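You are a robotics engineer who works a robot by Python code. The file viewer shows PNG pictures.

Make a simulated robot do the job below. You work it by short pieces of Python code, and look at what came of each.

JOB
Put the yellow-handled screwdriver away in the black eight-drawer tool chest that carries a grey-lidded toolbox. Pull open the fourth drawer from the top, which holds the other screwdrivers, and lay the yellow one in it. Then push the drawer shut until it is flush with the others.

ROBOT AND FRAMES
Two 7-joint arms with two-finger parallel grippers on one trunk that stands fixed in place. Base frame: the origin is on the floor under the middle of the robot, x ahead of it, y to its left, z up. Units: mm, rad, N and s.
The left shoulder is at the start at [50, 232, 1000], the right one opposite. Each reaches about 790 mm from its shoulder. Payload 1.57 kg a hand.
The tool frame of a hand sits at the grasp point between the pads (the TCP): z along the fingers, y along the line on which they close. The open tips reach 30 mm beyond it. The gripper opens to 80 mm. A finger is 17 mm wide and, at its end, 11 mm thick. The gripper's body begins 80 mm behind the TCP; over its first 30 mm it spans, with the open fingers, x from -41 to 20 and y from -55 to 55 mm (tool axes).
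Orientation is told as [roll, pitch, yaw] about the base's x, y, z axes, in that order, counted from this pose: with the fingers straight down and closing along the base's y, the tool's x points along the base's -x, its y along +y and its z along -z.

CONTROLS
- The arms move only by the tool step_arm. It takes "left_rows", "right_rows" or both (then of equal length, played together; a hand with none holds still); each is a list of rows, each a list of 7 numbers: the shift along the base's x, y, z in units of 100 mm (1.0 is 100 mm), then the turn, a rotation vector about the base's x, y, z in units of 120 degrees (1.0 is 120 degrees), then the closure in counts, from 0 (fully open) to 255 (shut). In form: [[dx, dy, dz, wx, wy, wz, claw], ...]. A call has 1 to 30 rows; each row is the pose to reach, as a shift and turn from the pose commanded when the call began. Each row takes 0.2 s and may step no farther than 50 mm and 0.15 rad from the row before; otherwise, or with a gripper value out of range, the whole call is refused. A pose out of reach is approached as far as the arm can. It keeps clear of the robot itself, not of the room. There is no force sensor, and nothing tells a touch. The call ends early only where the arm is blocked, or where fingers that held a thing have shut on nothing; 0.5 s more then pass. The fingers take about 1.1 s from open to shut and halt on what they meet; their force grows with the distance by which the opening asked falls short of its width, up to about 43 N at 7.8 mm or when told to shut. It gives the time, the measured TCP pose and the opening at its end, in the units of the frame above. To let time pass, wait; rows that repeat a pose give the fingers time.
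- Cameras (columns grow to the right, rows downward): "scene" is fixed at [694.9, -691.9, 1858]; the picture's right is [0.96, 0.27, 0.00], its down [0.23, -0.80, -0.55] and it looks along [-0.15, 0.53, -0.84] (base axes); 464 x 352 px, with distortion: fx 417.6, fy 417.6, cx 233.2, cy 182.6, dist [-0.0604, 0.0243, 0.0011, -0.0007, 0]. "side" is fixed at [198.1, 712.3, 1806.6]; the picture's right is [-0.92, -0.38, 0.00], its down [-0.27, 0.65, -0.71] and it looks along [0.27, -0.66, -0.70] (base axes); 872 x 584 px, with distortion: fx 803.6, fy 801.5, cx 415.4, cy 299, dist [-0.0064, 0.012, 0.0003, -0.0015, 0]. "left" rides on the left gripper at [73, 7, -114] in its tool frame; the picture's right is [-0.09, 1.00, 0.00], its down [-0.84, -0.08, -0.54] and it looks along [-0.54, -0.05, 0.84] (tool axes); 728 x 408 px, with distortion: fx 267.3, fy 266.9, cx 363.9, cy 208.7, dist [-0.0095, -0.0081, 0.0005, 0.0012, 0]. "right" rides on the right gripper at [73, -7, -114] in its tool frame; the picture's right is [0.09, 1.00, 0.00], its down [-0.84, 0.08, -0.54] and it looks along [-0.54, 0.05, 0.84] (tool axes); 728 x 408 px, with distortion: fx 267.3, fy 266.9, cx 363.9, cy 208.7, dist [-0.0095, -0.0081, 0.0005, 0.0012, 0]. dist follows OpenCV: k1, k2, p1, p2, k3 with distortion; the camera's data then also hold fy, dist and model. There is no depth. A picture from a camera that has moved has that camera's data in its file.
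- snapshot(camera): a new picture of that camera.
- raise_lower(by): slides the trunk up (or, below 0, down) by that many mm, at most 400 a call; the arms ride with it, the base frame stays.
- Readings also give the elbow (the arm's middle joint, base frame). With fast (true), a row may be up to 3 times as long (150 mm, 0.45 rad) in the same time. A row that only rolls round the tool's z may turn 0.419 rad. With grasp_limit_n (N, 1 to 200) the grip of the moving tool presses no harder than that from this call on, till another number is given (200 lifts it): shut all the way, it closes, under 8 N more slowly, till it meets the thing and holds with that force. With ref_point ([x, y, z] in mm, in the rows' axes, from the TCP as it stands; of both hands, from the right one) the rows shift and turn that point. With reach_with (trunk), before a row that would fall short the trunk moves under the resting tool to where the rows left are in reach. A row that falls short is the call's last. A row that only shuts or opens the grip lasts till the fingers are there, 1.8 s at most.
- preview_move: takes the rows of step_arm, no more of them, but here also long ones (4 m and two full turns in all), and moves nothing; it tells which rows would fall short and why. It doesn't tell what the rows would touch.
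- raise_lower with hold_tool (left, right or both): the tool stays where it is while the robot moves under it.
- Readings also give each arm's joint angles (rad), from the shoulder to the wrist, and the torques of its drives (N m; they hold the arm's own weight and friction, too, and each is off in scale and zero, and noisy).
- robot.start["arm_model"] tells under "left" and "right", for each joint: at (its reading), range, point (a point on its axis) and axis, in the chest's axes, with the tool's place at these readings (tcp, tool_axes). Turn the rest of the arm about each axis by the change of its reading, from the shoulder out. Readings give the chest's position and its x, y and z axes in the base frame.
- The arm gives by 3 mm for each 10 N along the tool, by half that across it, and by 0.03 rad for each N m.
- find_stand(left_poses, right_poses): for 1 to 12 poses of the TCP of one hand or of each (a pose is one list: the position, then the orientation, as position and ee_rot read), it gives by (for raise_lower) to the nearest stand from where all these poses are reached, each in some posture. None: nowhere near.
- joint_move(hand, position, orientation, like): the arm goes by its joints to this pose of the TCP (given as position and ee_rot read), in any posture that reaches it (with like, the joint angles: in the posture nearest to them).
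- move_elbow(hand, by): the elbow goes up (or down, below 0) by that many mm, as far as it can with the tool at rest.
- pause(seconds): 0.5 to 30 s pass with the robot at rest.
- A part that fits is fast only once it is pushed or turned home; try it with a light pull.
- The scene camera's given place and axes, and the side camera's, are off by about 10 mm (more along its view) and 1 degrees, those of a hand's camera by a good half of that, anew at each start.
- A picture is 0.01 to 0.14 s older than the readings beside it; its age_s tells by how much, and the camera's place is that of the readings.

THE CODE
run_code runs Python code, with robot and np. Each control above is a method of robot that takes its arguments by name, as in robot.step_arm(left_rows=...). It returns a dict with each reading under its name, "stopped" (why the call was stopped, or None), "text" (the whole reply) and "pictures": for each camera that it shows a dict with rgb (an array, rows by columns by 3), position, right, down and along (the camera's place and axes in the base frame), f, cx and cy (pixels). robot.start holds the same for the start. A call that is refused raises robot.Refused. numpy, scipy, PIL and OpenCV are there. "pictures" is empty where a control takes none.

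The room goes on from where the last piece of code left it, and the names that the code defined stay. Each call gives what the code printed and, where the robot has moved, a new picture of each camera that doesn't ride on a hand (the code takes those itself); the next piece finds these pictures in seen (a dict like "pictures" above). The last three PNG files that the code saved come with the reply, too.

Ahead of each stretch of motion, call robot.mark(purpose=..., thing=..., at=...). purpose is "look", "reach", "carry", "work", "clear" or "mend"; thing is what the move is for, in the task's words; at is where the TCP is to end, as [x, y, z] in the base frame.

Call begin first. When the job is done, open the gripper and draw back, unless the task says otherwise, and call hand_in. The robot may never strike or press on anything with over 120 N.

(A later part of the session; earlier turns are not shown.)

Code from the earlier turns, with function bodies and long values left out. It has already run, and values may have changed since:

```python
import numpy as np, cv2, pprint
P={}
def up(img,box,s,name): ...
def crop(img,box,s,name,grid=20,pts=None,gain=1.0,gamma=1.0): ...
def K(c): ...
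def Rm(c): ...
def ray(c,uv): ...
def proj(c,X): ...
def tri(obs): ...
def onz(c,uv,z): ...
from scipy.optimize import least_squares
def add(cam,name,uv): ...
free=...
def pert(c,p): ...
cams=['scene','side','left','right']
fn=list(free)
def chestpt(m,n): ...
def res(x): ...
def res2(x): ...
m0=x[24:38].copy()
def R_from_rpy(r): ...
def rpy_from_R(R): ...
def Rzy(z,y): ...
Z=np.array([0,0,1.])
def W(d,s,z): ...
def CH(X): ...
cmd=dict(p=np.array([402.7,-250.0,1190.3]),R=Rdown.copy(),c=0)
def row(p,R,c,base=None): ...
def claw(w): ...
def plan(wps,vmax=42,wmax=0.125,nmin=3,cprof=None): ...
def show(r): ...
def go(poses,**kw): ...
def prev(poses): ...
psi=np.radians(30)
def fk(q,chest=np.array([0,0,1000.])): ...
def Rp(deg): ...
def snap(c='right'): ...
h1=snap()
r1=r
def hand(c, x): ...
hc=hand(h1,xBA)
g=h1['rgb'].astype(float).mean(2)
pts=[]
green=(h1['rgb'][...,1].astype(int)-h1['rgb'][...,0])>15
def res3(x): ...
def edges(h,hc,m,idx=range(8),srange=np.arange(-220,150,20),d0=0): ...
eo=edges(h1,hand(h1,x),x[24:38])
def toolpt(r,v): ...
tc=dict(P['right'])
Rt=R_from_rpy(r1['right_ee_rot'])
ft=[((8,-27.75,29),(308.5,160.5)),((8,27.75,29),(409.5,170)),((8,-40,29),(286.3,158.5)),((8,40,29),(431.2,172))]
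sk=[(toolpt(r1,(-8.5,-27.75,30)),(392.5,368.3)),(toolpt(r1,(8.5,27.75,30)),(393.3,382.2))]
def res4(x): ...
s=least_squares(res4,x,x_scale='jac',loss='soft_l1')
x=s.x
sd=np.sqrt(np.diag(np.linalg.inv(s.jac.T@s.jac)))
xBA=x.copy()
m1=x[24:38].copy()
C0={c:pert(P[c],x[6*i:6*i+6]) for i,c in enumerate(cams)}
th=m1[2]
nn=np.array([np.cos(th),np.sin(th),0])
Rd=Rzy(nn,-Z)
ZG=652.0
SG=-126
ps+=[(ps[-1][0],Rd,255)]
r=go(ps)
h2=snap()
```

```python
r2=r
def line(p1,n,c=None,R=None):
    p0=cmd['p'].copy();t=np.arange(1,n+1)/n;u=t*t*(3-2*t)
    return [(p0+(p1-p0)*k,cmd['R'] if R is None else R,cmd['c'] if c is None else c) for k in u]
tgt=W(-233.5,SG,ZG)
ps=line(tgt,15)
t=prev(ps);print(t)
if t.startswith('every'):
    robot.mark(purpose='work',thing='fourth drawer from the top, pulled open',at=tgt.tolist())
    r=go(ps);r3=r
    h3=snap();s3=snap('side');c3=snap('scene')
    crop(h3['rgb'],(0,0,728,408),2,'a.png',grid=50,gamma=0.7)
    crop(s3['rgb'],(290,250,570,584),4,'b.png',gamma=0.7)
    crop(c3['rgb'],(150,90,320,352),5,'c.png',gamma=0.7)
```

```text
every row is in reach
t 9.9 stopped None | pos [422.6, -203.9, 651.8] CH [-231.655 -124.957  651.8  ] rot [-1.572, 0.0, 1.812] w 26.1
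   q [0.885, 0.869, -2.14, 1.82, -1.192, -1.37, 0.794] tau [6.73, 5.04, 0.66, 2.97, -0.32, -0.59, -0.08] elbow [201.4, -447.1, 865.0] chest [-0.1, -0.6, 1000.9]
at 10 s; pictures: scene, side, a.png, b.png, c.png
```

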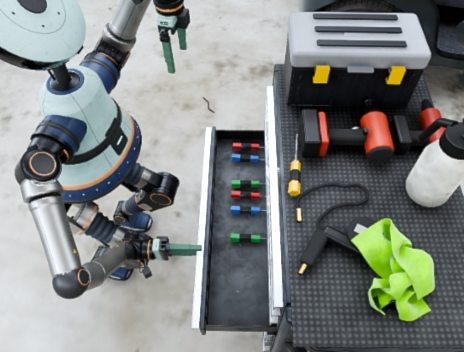

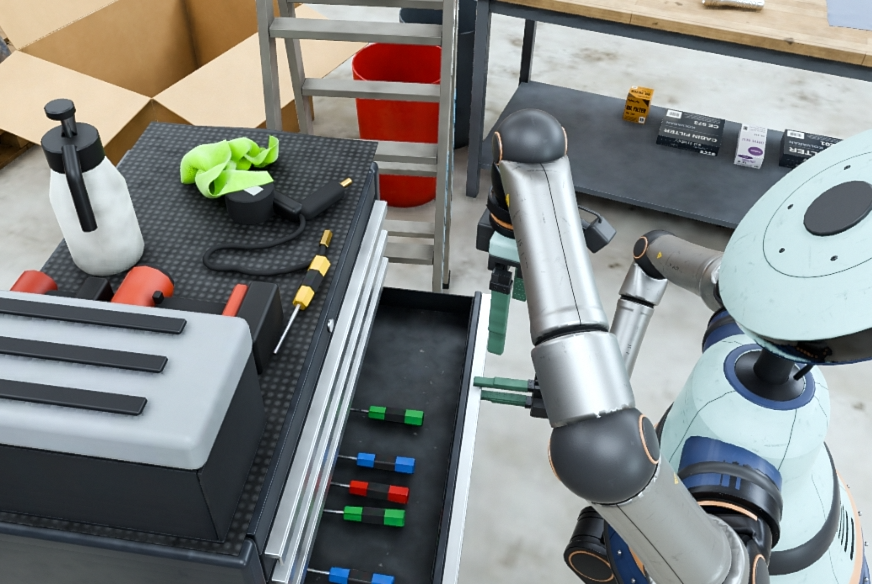

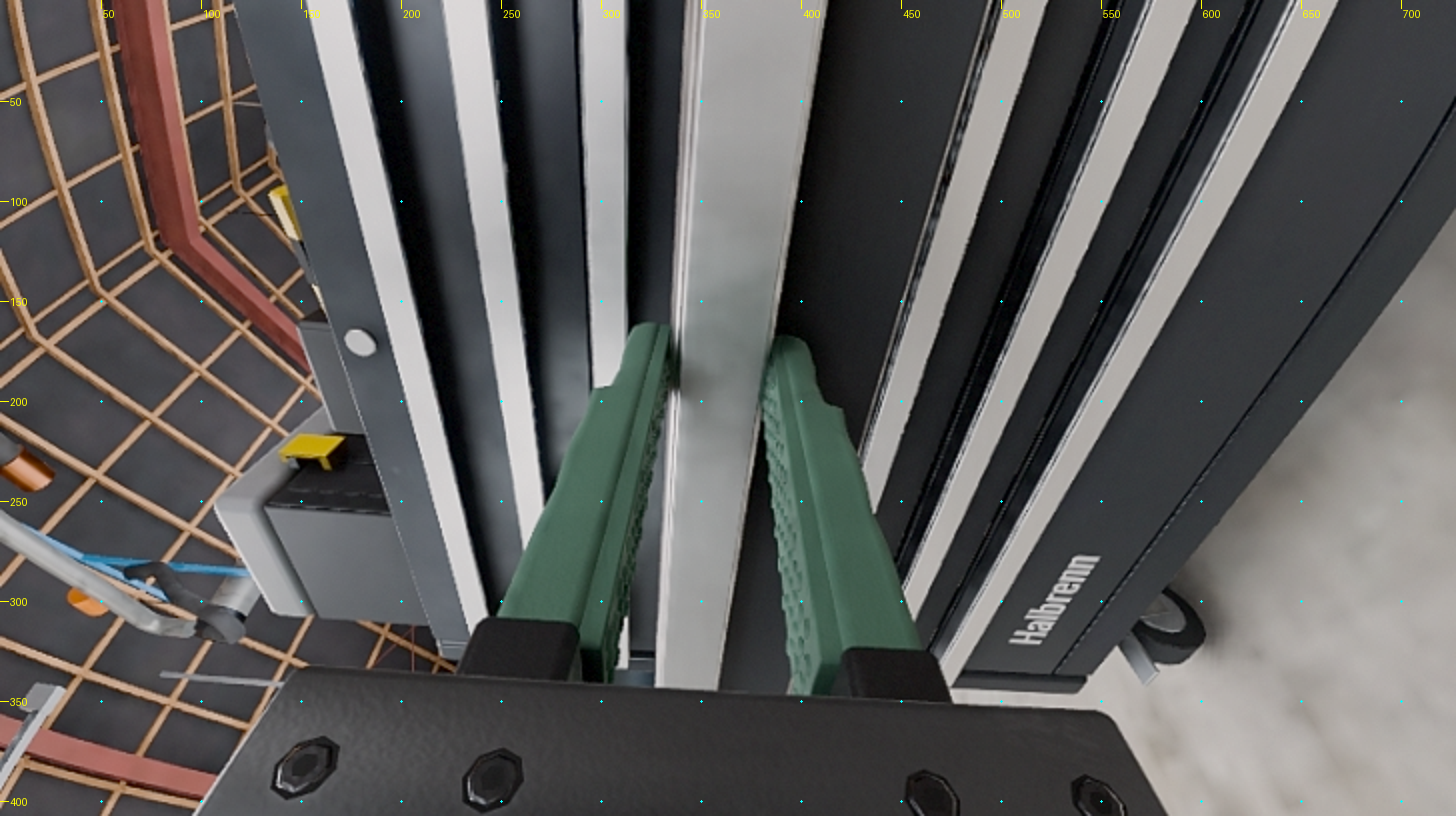

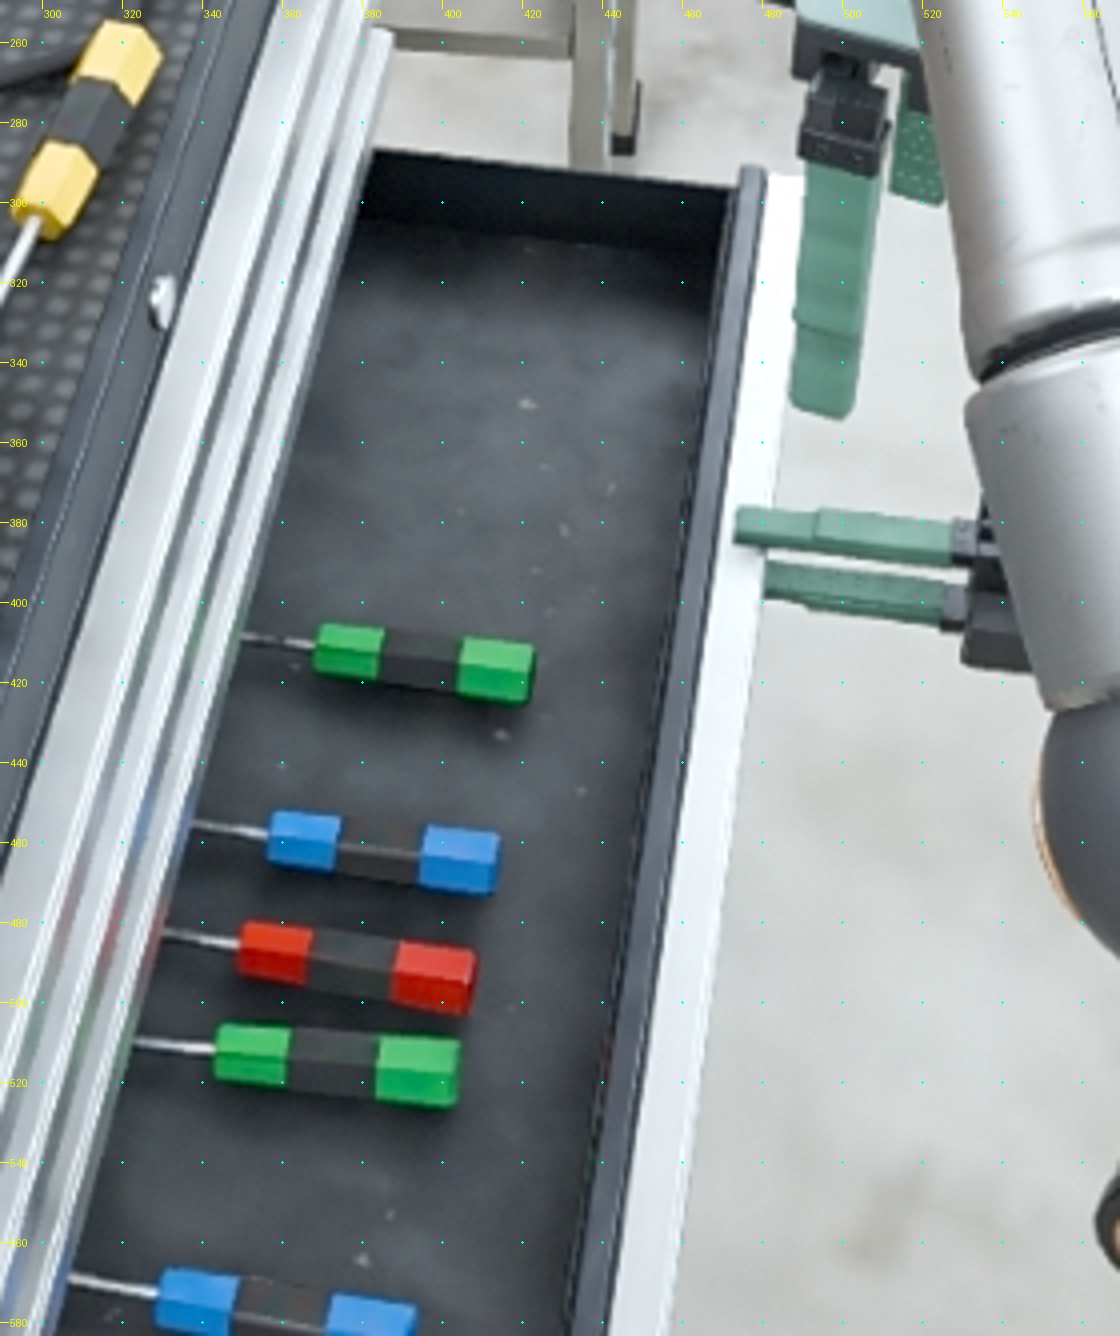

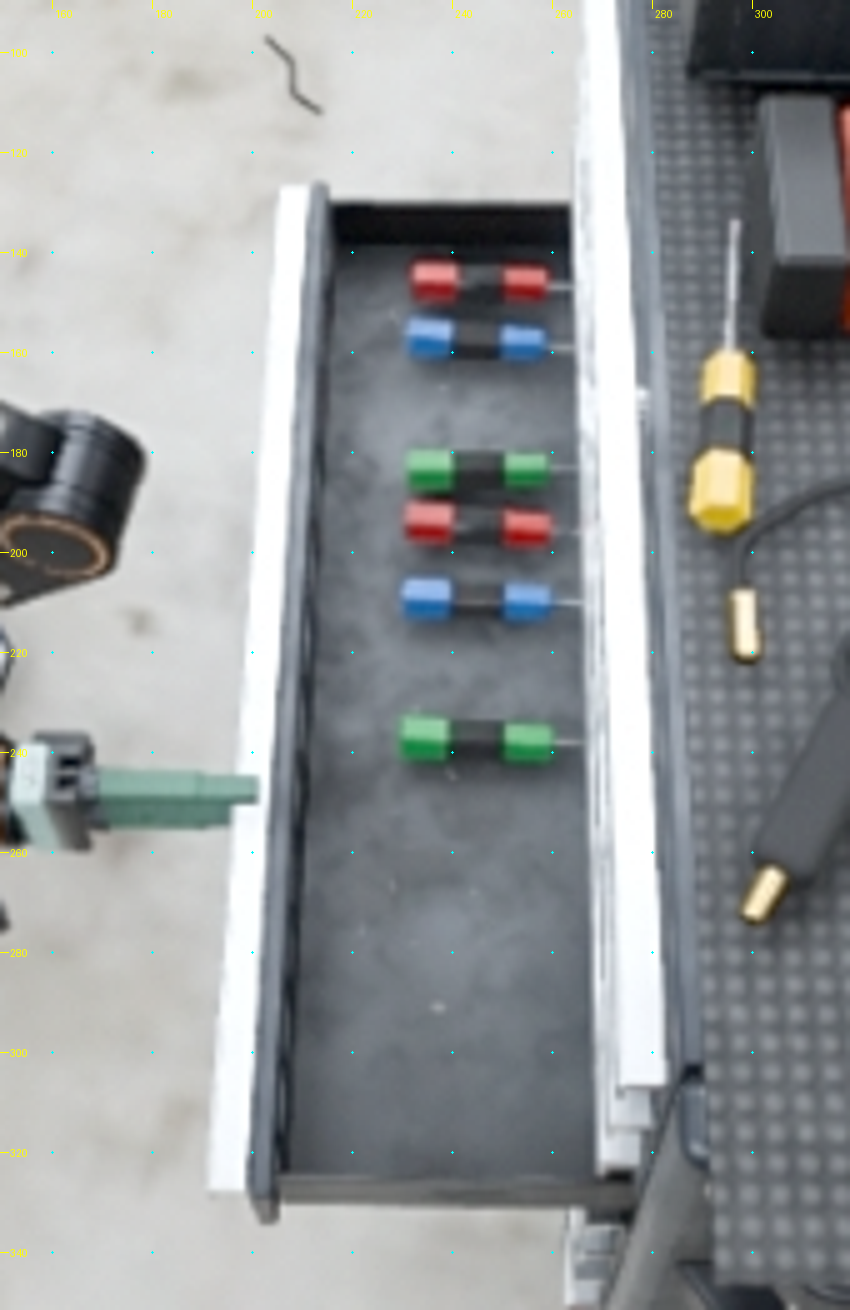

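```python
def T2(a,b): 
    X,e=tri([(C0['side'],np.array(a,float)),(C0['scene'],np.array(b,float))]);return CH(X),e
for n,a_,b_ in [('speck',(421.3,350.3),(237.1,290.9)),('gbutt',(413.8,417.3),(234.5,237.1)),('gneck',(368,411),(260.1,238.1)),('walltop',(473.3,296.5),(205.9,330.5)),('wallbot',(469,312),(207.7,324.5)),('facetop',(477,291.5),(202.5,333))]: print(n,T2(a_,b_))
F=dict(zip(fn,xBA[38:-6].reshape(-1,3)))
butt,e=tri([(C0['scene'],np.array((293.5,191.3))),(C0['right'],np.array((420.5,273.7)))]);print(butt,e,CH(butt),CH(F['neck']),CH(F['tip']))
a=F['tip']-butt;print(a/np.linalg.norm(a),np.linalg.norm(a));a[2]=0;a/=np.linalg.norm(a);ns=np.cross(a,Z)
Rg=Rzy(ns*np.sin(psi)-Z*np.cos(psi),-ns)
H=(butt+F['neck'])/2;G=H-Rg[:,2]*28;print(H,G,CH(G))
sv=dict(cmd)
rel=[(cmd['p'],Rd,claw(46))]
cmd['c']=claw(46)
ps=plan([(W(-272,SG,657),Rd,claw(50)),(W(-268,SG,735),Rp(4),claw(50)),(W(-150,-95,860),Rp(32),claw(50)),(W(-60,-62,1005),Rp(55),claw(50)),(G-55*Rg[:,2],Rg,claw(50))])
cmd.update(sv);ps=rel+ps
print(len(ps),prev(ps+[(G,Rg,claw(50))]))
for p in ps: print(CH(p[0]),CH(p[0]+30*p[1][:,2]+36*p[1][:,1]),CH(p[0]+30*p[1][:,2]-36*p[1][:,1]),round(np.linalg.norm(p[0]-210*p[1][:,2]-[50,-232,1000])))
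crop(s3['rgb'],(265,235,345,365),10,'a.png',grid=10)
crop(c3['rgb'],(275,125,325,225),12,'b.png',grid=10,gamma=0.7)
```

```text
speck (array([ -88.707, -240.388,  608.35 ]), [array([-0.2,  0. ]), array([-0.1,  0. ])])
gbutt (array([-100.451,  -64.04 ,  620.072]), [array([-0.6, -0. ]), array([-0.3,  0. ])])
gneck (array([-15.59 , -65.798, 618.98 ]), [array([0., 0.]), array([0., 0.])])
walltop (array([-176.402, -370.604,  647.842]), [array([-0.8,  0. ]), array([-0.5,  0. ])])
wallbot (array([-172.534, -347.657,  624.304]), [array([-0.1,  0. ]), array([-0.,  0.])])
facetop (array([-183.914, -379.316,  655.142]), [array([-0.2,  0. ]), array([-0.1,  0. ])])
[ 692.237 -110.241  955.996] [array([-0.4,  0.9]), array([1.2, 0.8])] [ 52.476 -97.649 955.996] [ 65.31    4.404 954.113] [ 75.903 100.806 949.122]
[-0.121  0.992 -0.034] 199.95164255610325
[686.418 -59.143 955.055] [672.52  -60.832 979.303] [ 44.99  -44.981 979.303]
17 every row is in reach
[-233.5 -126.   652. ] [-203.5 -126.   616. ] [-203.5 -126.   688. ] 387
[-246.714 -126.     652.393] [-216.714 -126.     616.393] [-216.714 -126.     688.393] 381
[-271.999 -126.     657.305] [-242.    -126.     621.304] [-241.998 -126.     693.304] 368
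[-270.501 -126.     696.939] [-241.545 -126.     660.095] [-239.483 -126.     732.066] 326
[-267.825 -125.994  736.505] [-240.497 -125.994  698.436] [-235.309 -125.994  770.249] 284
[-250.452 -122.224  771.289] [-226.752 -122.224  730.862] [-214.961 -122.224  801.89 ] 248
[-221.866 -115.011  797.733] [-202.95  -115.011  754.859] [-183.107 -115.011  824.071] 234
[-191.117 -106.823  821.405] [-177.334 -106.823  776.616] [-149.549 -106.823  843.039] 240
[-161.726  -98.541  846.673] [-153.117  -98.541  800.609] [-117.97   -98.541  863.448] 263
[-138.304  -91.143  877.664] [-134.477  -91.177  830.959] [-93.054 -91.123 889.851] 292
[-120.497  -84.526  912.464] [-121.155  -84.722  865.607] [-74.29  -84.423 920.265] 325
[-103.94   -77.886  947.885] [-108.875  -78.245  901.285] [-57.214 -77.714 951.434] 364
[-84.573 -70.372 981.617] [-93.594 -70.741 935.633] [-37.716 -70.213 981.035] 410
[ -56.208  -60.835 1006.996] [-68.833 -60.751 961.867] [  -9.543  -60.9   1002.716] 462
[ -20.255  -51.107 1020.431] [-35.065 -50.224 975.98 ] [  26.088  -53.376 1013.854] 510
[   4.908  -44.874 1025.56 ] [-10.817 -43.343 981.442] [  50.945  -49.242 1017.976] 541
[  17.679  -41.757 1026.935] [  1.614 -39.861 982.954] [  63.538  -47.171 1018.954] 556
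at 10 s; pictures: scene, side, a.png, b.png
```

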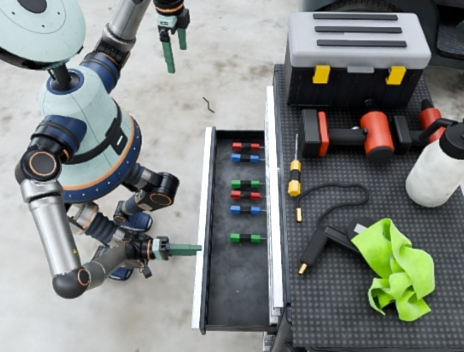

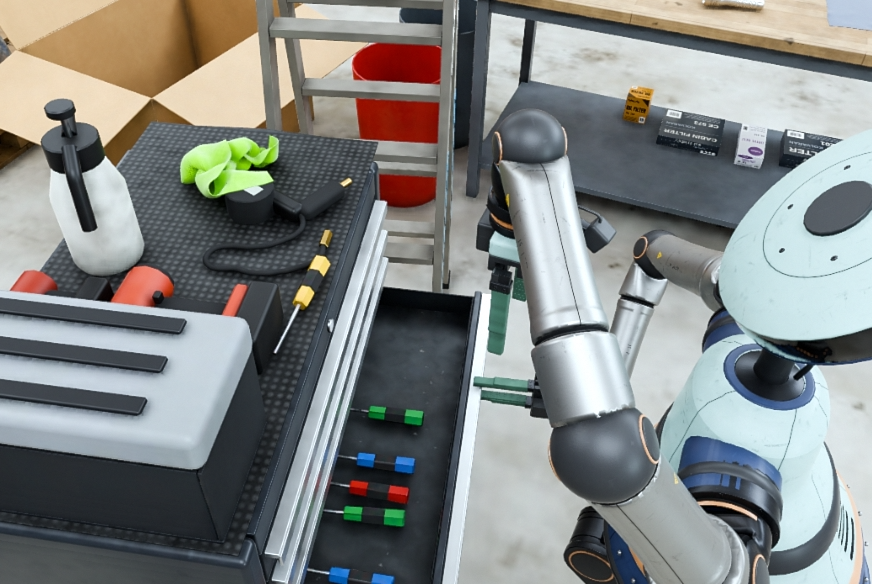

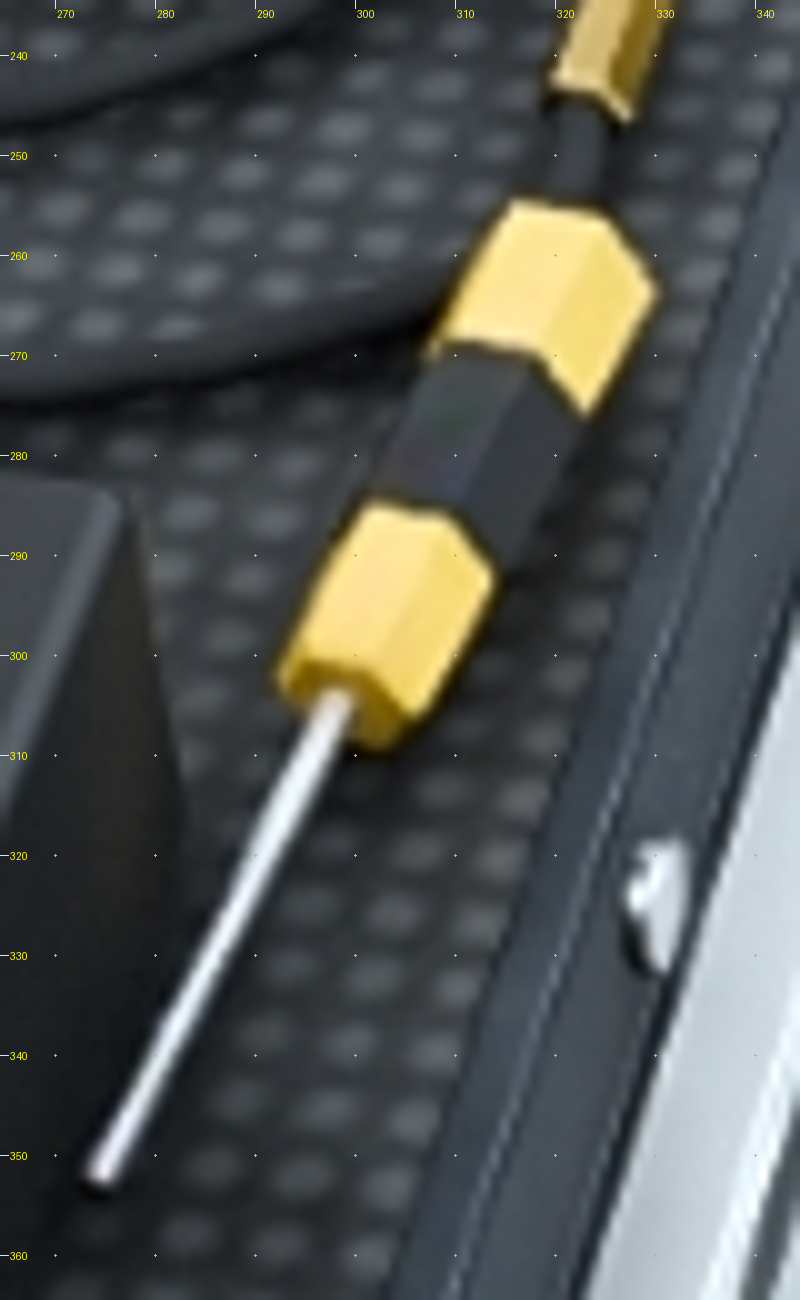

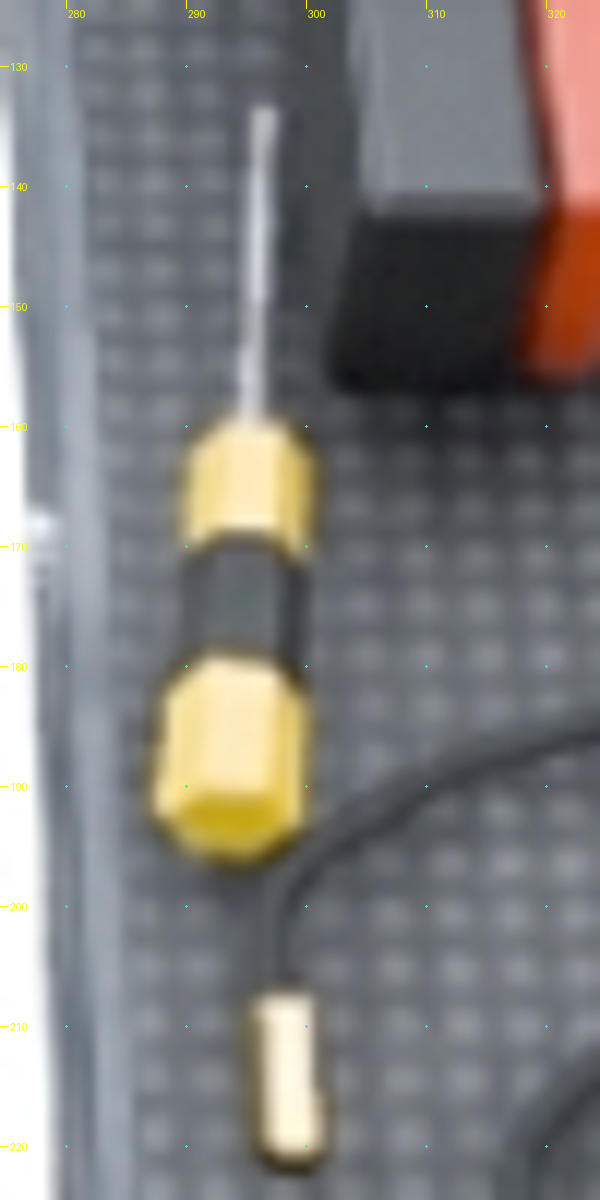

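```python
sv=dict(cmd)
rel=[(cmd['p'],Rd,claw(46))]
cmd['c']=claw(46)
ps=plan([(W(-272,SG,655),Rd,claw(50)),(W(-262,SG,728),Rp(3),claw(50)),(W(-160,-112,785),Rp(22),claw(50)),(W(-95,-82,900),Rp(42),claw(50)),(W(-50,-58,1003),Rp(55),claw(50)),(G-55*Rg[:,2],Rg,claw(50))])
cmd.update(sv);ps=rel+ps
t=prev(ps+[(G,Rg,claw(50))]);print(len(ps),t)
for p in ps: print(CH(p[0]),CH(p[0]+30*p[1][:,2]+36*p[1][:,1]),CH(p[0]+30*p[1][:,2]-36*p[1][:,1]),round(np.linalg.norm(p[0]-210*p[1][:,2]-[50,-232,1000])))
if t.startswith('every'):
    robot.mark(purpose='reach',thing='yellow-handled screwdriver',at=G.tolist())
    r=go(ps);r4=r
    h4=snap();s4=snap('side');c4=snap('scene')
    crop(h4['rgb'],(0,0,728,408),2,'a.png',grid=50,gamma=0.7,pts=proj(hand(h4,xBA),[butt,F['neck'],F['tip'],H,F['br1']]))
    crop(s4['rgb'],(260,130,460,370),5,'b.png',gamma=0.7)
    crop(c4['rgb'],(230,100,350,230),8,'c.png',gamma=0.7)
```

```text
17 every row is in reach
[-233.5 -126.   652. ] [-203.5 -126.   616. ] [-203.5 -126.   688. ] 387
[-246.825 -126.     652.222] [-216.825 -126.     616.222] [-216.825 -126.     688.222] 381
[-271.952 -126.     656.102] [-241.962 -126.     620.094] [-241.942 -126.     692.094] 369
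[-267.913 -126.     695.878] [-238.721 -126.     659.22 ] [-237.121 -126.     731.203] 329
[-258.495 -125.83   734.338] [-230.945 -125.83   696.43 ] [-226.177 -125.83   768.272] 291
[-224.573 -122.229  754.382] [-201.152 -122.229  713.793] [-188.873 -122.229  784.739] 275
[-187.537 -117.13   768.54 ] [-168.882 -117.13   725.551] [-148.617 -117.13   794.64 ] 278
[-155.438 -110.792  789.77 ] [-142.013 -110.792  744.873] [-113.697 -110.792  811.071] 286
[-133.037 -102.401  821.709] [-124.744 -102.401  775.587] [ -89.167 -102.401  838.183] 297
[-115.389  -93.192  856.369] [-111.803  -93.192  809.645] [-70.078 -93.192 868.322] 316
[-99.019 -84.068 891.684] [-99.815 -84.068 844.83 ] [-52.788 -84.068 899.35 ] 344
[-84.038 -75.919 927.797] [-88.801 -76.006 881.178] [-37.325 -75.878 931.519] 378
[-71.79  -68.41  965.106] [-80.068 -68.668 918.982] [-24.929 -68.297 965.281] 413
[-53.805 -59.499 999.398] [-65.595 -59.599 954.044] [ -7.068 -59.459 995.979] 457
[ -20.481  -49.782 1018.57 ] [-35.    -49.022 974.021] [  25.921  -51.691 1012.303] 508
[   4.731  -44.372 1025.2  ] [-10.894 -42.893 981.045] [  50.799  -48.6   1017.725] 540
[  17.679  -41.757 1026.935] [  1.614 -39.861 982.954] [  63.538  -47.171 1018.954] 556
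t 14.3 stopped None | pos [643.8, -64.4, 1027.9] CH [  16.24   -41.663 1027.9  ] rot [-0.522, -0.004, 1.696] w 50.0
   q [2.004, 0.08, -1.649, 0.742, 1.628, -1.412, -1.023] tau [21.91, 1.92, 2.83, -2.74, -0.32, 0.27, -0.05] elbow [321.7, -234.5, 1124.7] chest [-0.1, -0.0, 1001.0]
at 14 s; pictures: scene, side, a.png, b.png, c.png
```

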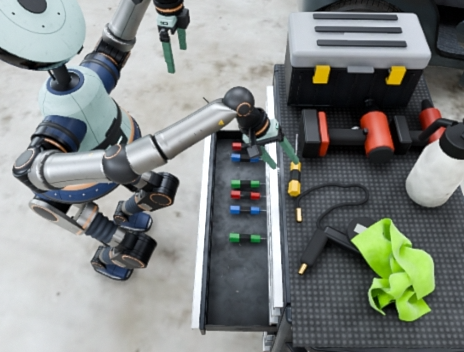

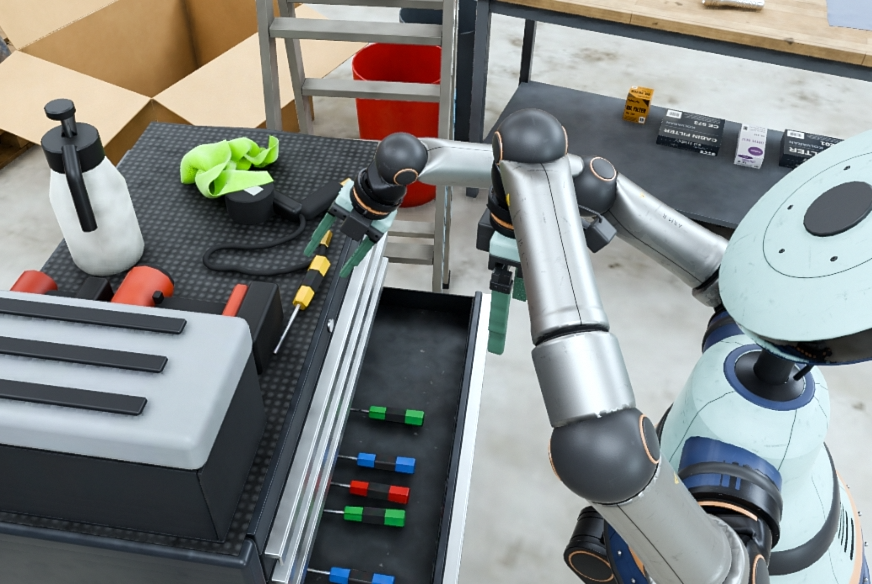

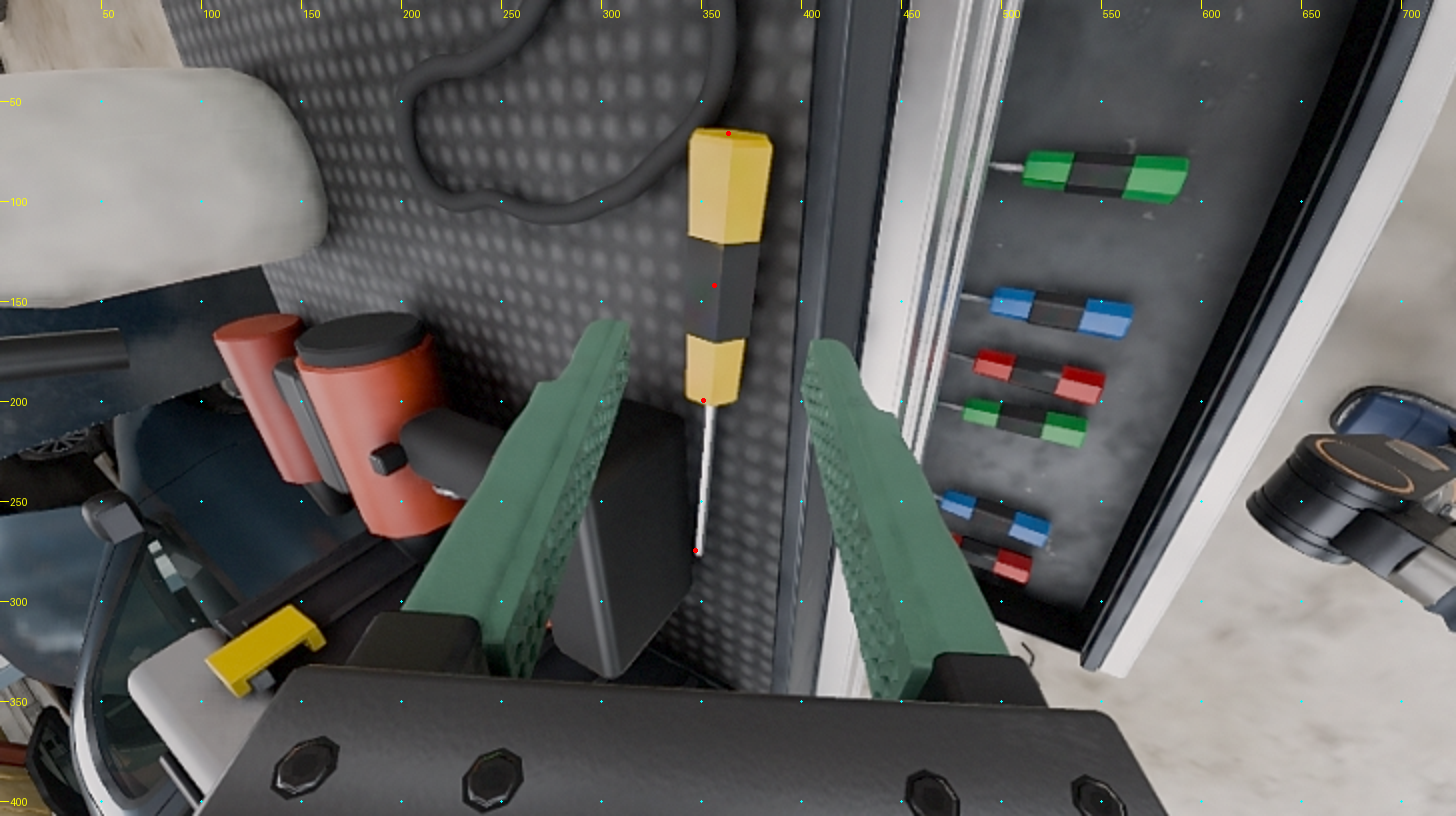

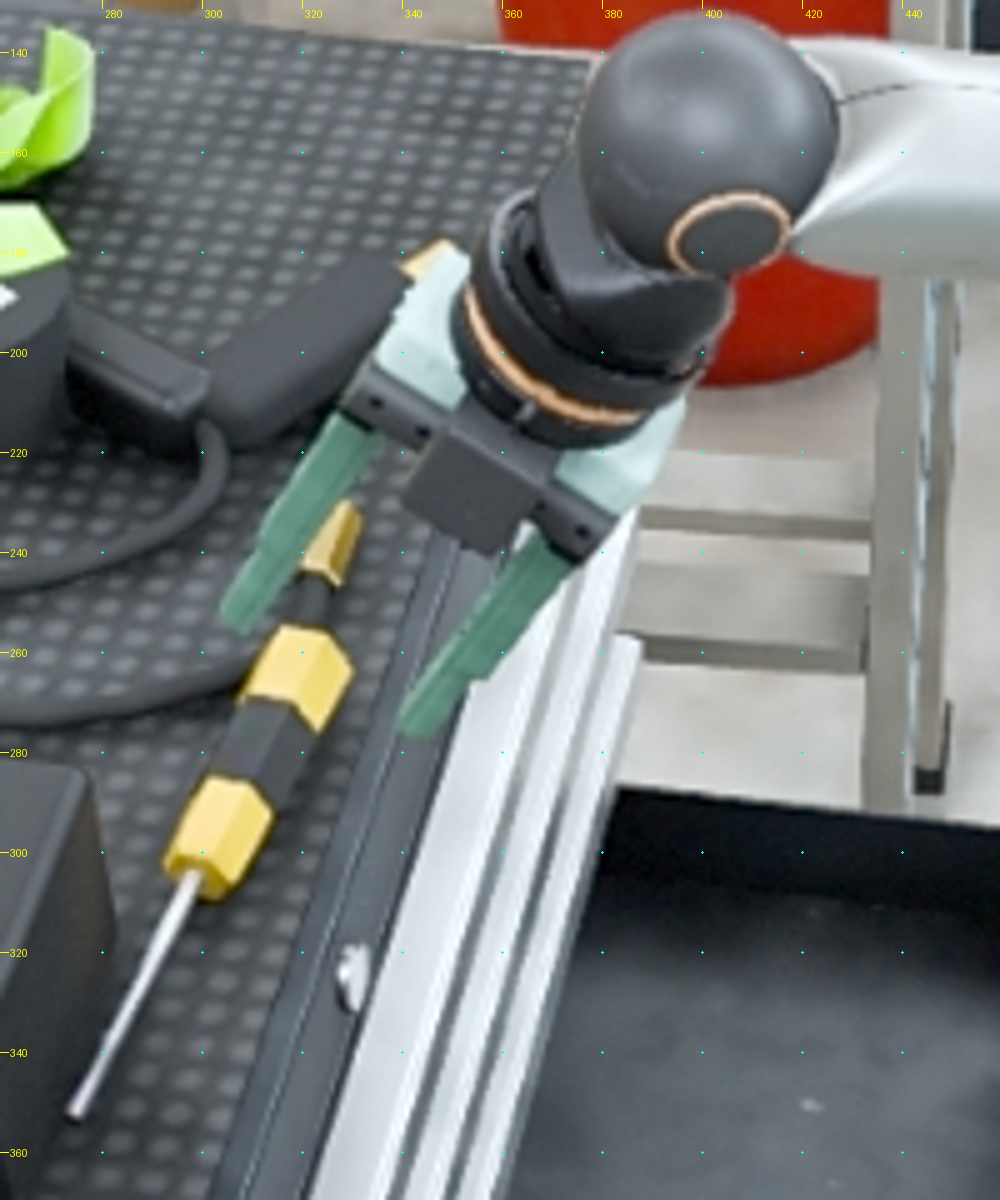

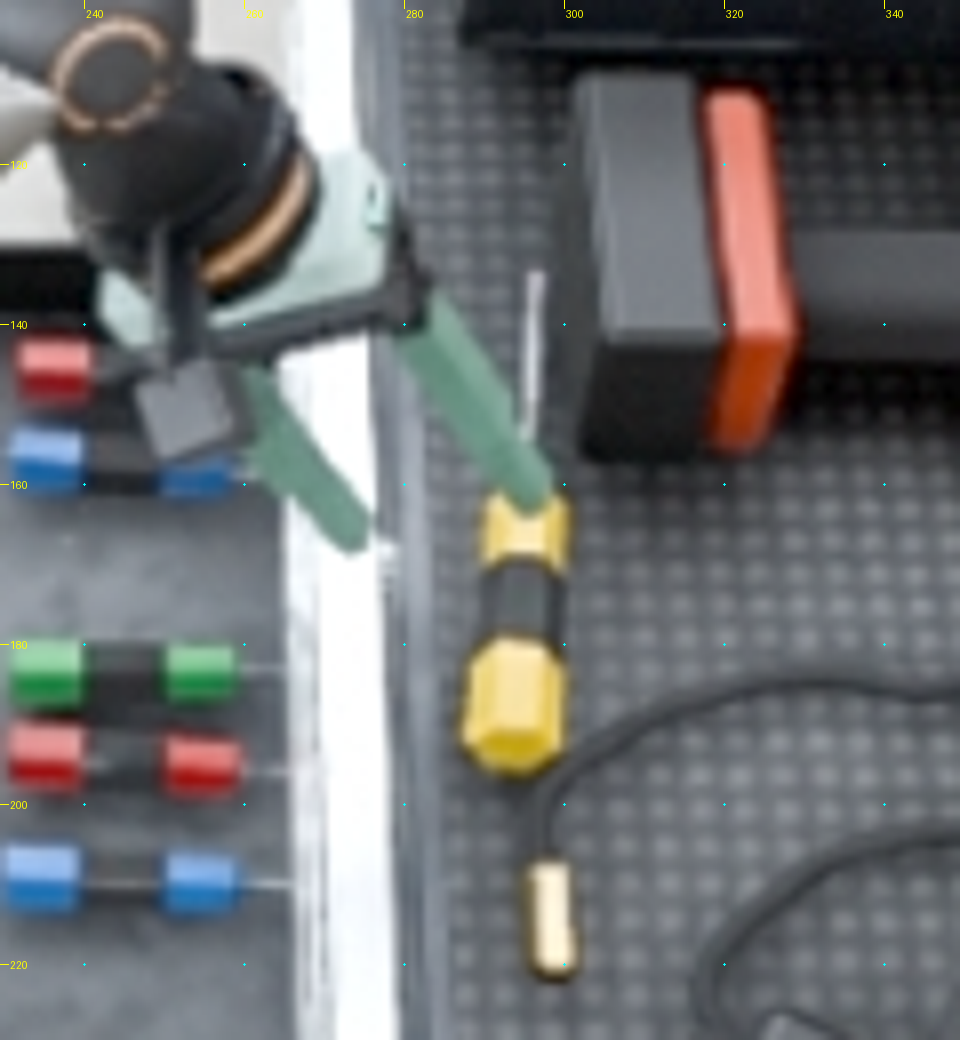

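```python
hc=hand(h4,xBA)
for v,uv in [((-8.5,-25,30),(308.1,256.3)),((-8.5,25,30),(339.5,275.1))]: print('side finger',proj(C0['side'],toolpt(r4,v))[0]-uv)
for v,uv in [((8.5,-25,30),(295,163.5)),((8.5,25,30),(275.5,167.5))]: print('scene finger',proj(C0['scene'],toolpt(r4,v))[0]-uv)
V=[]
for su,hu in [((308.5,268.5),(344,117.5)),((317.8,269.7),(360.5,121.5)),((323.1,276),(379.5,119.5)),((301.3,284.5),(343,167)),((309.3,285.9),(357.5,170.5)),((314.1,292.5),(372.5,168.5))]:
    X,e=tri([(C0['side'],np.array(su)),(hc,np.array(hu))]);V.append(X);D=X-H;print(np.array([D@ns,D@a,X[2]]),e)
for n,hu in [('tip',(348.5,276.5))]:
    print(tri([(C0[c],np.array(uv)) for c,uv in free[n].items()]+[(hc,np.array(hu))]*3),F[n])
# mat level: drill battery's bottom corner and toolbox corner
print('batt corner',tri([(C0['side'],np.array((282.5,317.5))),(C0['scene'],np.array((301.7,156.7))),(C0['left'],np.array((341,299.5))),(hc,np.array((341.5,208.5)))]))
print('mat corner',tri([(C0['side'],np.array((377.5,141.3))),(C0['scene'],np.array((292.7,346))),(C0['right'],np.array((237,278.5)))]))
pts=[toolpt(r4,(sx*8.5,sy*w,30)) for sx in(-1,1) for sy in(-1,1) for w in(25,36)]
crop(h4['rgb'],(270,50,450,290),5,'a.png',gamma=0.7,pts=proj(hc,pts+V))
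crop(s4['rgb'],(285,235,365,315),12,'b.png',gamma=0.7,pts=proj(C0['side'],pts+V),grid=10)
crop(c4['rgb'],(260,145,320,205),14,'c.png',gamma=0.7,pts=proj(C0['scene'],pts+V),grid=10)
```

```text
side finger [1.562 0.606]
side finger [-1.301 -0.509]
scene finger [-0.642  1.535]
scene finger [0.711 1.442]
[  9.362 -18.068 962.606] [array([0.7, 0.6]), array([-1.9, -0.4])]
[ -5.492 -18.694 963.76 ] [array([0.4, 0.3]), array([-1.2, -0.2])]
[-13.322 -19.602 951.399] [array([0.6, 0.4]), array([-1.7, -0.3])]
[  6.814  19.409 963.081] [array([0.6, 0.5]), array([-1.4, -0.3])]
[ -5.911  18.446 962.585] [array([0.7, 0.5]), array([-1.6, -0.3])]
[-12.756  18.742 950.797] [array([0.6, 0.4]), array([-1.4, -0.2])]
(array([666.739,  88.366, 950.01 ]), [array([0.8, 0. ]), array([-0.,  0.]), array([-0.1, -0.2]), array([ 1.1, -0.1]), array([-0.5, -0.5]), array([-0.5, -0.5]), array([-0.5, -0.5])]) [668.117  88.132 949.122]
batt corner (array([694.965,  16.074, 943.238]), [array([ 0.6, -0.5]), array([0.1, 0.2]), array([ 0.5, -0.5]), array([-1. ,  0.1])])
mat corner (array([ 762.293, -470.664,  936.824]), [array([-0.6,  2.6]), array([ 1.2, -2.2]), array([-4.7,  0.3])])
at 14 s; pictures: a.png, b.png, c.png
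```

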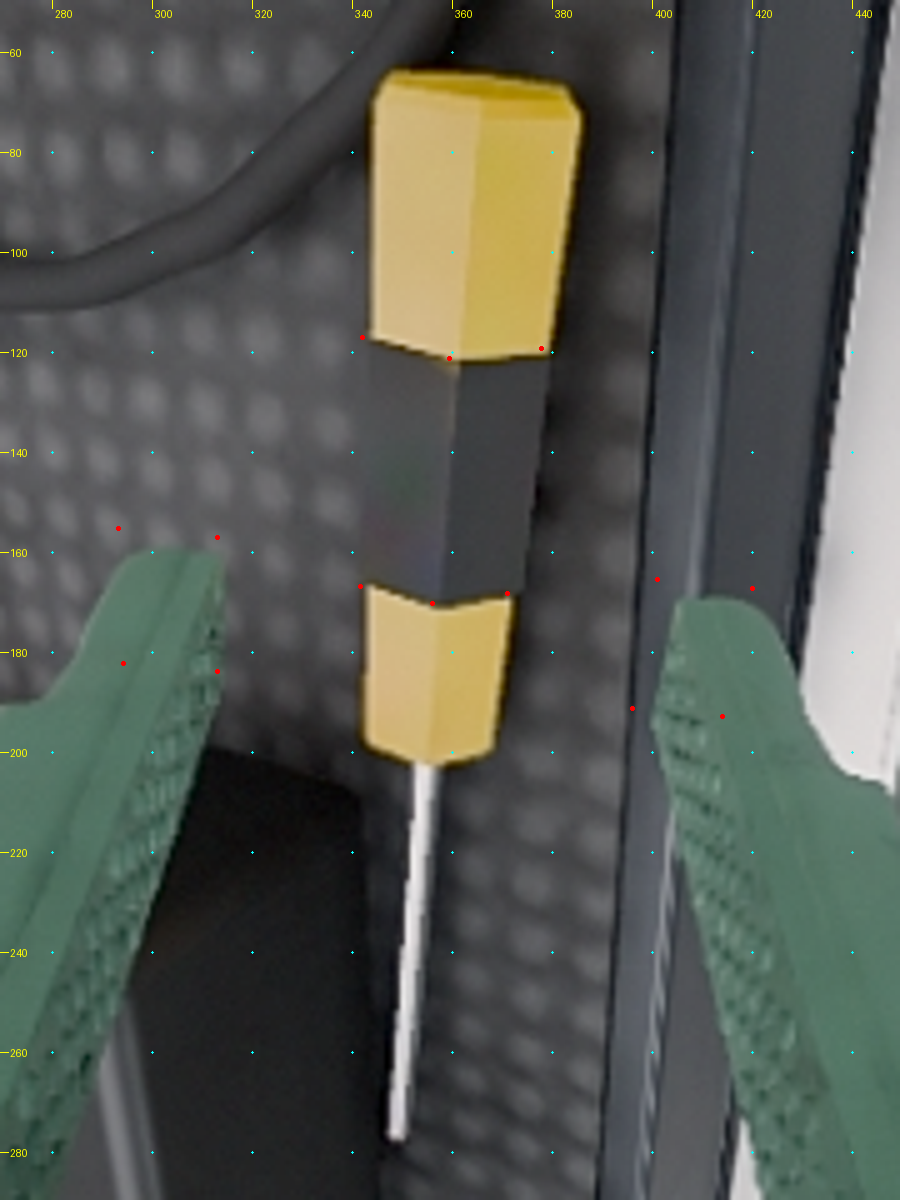

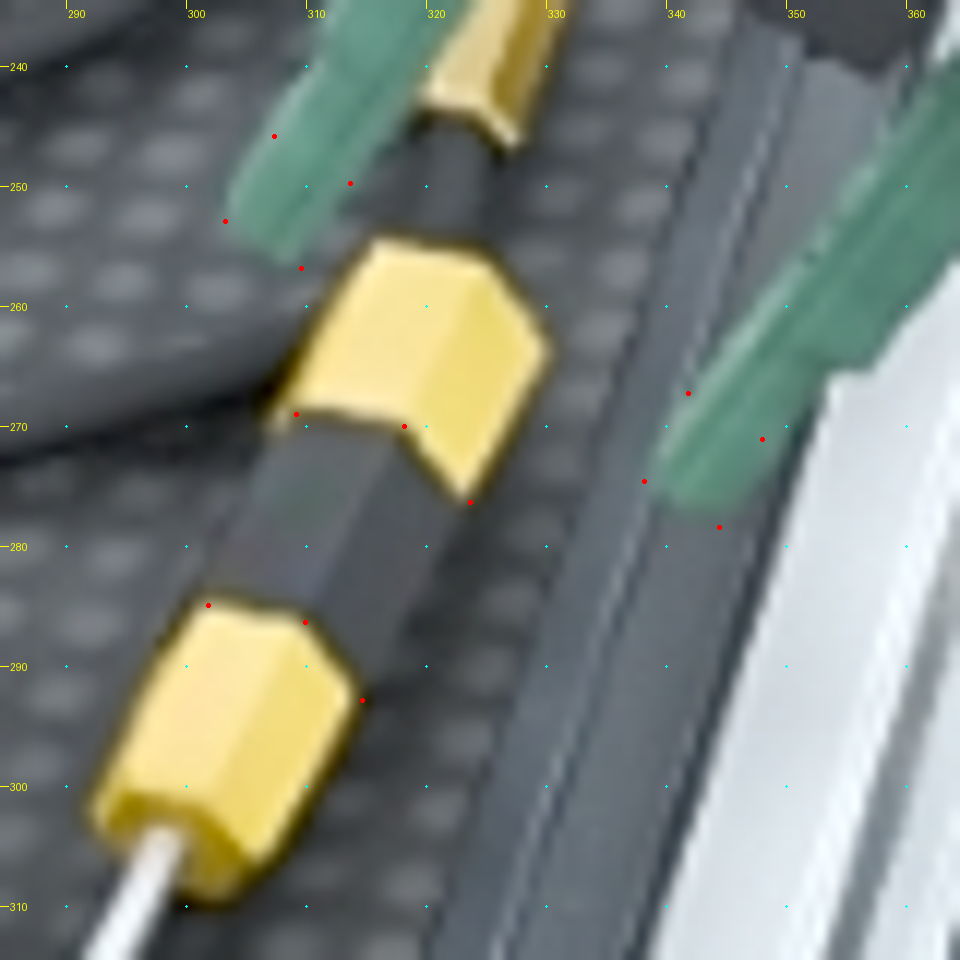

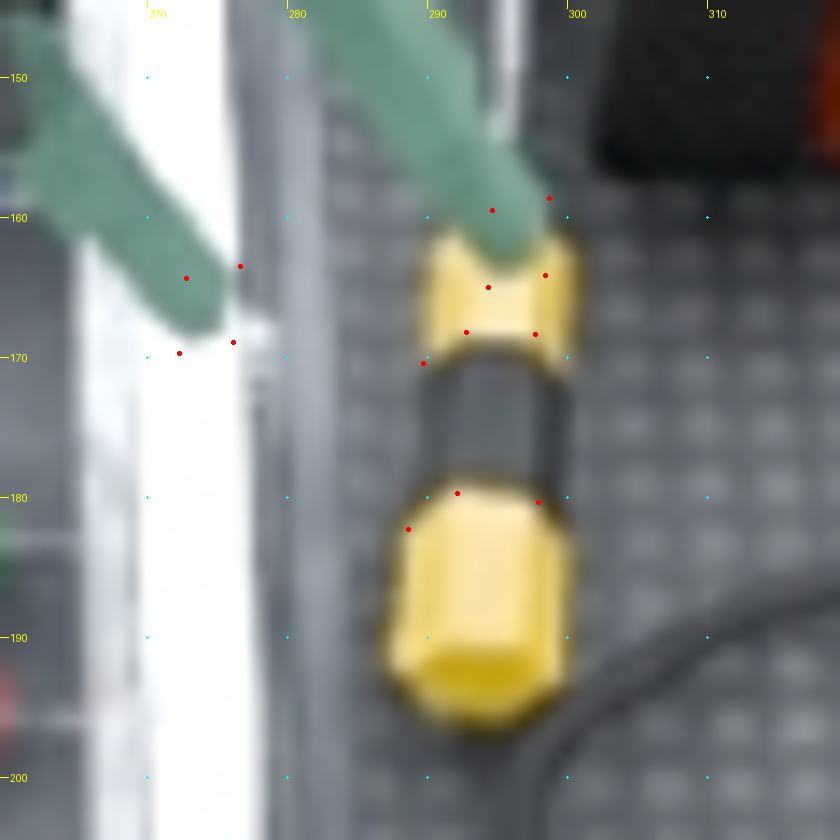

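```python
Hc=H+ns*1.5+a*3;Hc[2]=951.0
off=np.array([1.0,0,-0.5])
u=Rg[:,2]
G=Hc-u*28.5+off
ps=plan([(G-u*3.5,Rg,claw(36))],vmax=20)
ps+=[(G,Rg,claw(27)),(G,Rg,255)]
t=prev(ps);print(t,len(ps))
if t.startswith('every'):
    r=go(ps);r5=r;print(G)
    h5=snap();s5=snap('side')
    crop(h5['rgb'],(220,0,520,330),4,'a.png',gamma=0.7)
    crop(s5['rgb'],(270,225,370,325),10,'b.png',gamma=0.7,grid=10)
```

```text
every row is in reach 7
t 16.3 stopped None | pos [673.3, -56.4, 978.7] CH [ 46.795 -40.858 978.7  ] rot [-0.528, -0.003, 1.694] w 22.4
   q [1.892, -0.002, -1.653, 0.588, 1.58, -1.321, -1.087] tau [18.65, 0.65, 1.92, -2.58, -0.24, 0.26, -0.07] elbow [328.4, -211.4, 1092.3] chest [-0.5, -0.0, 1001.0]
[674.399 -57.703 975.182]
at 16 s; pictures: scene, side, a.png, b.png
```

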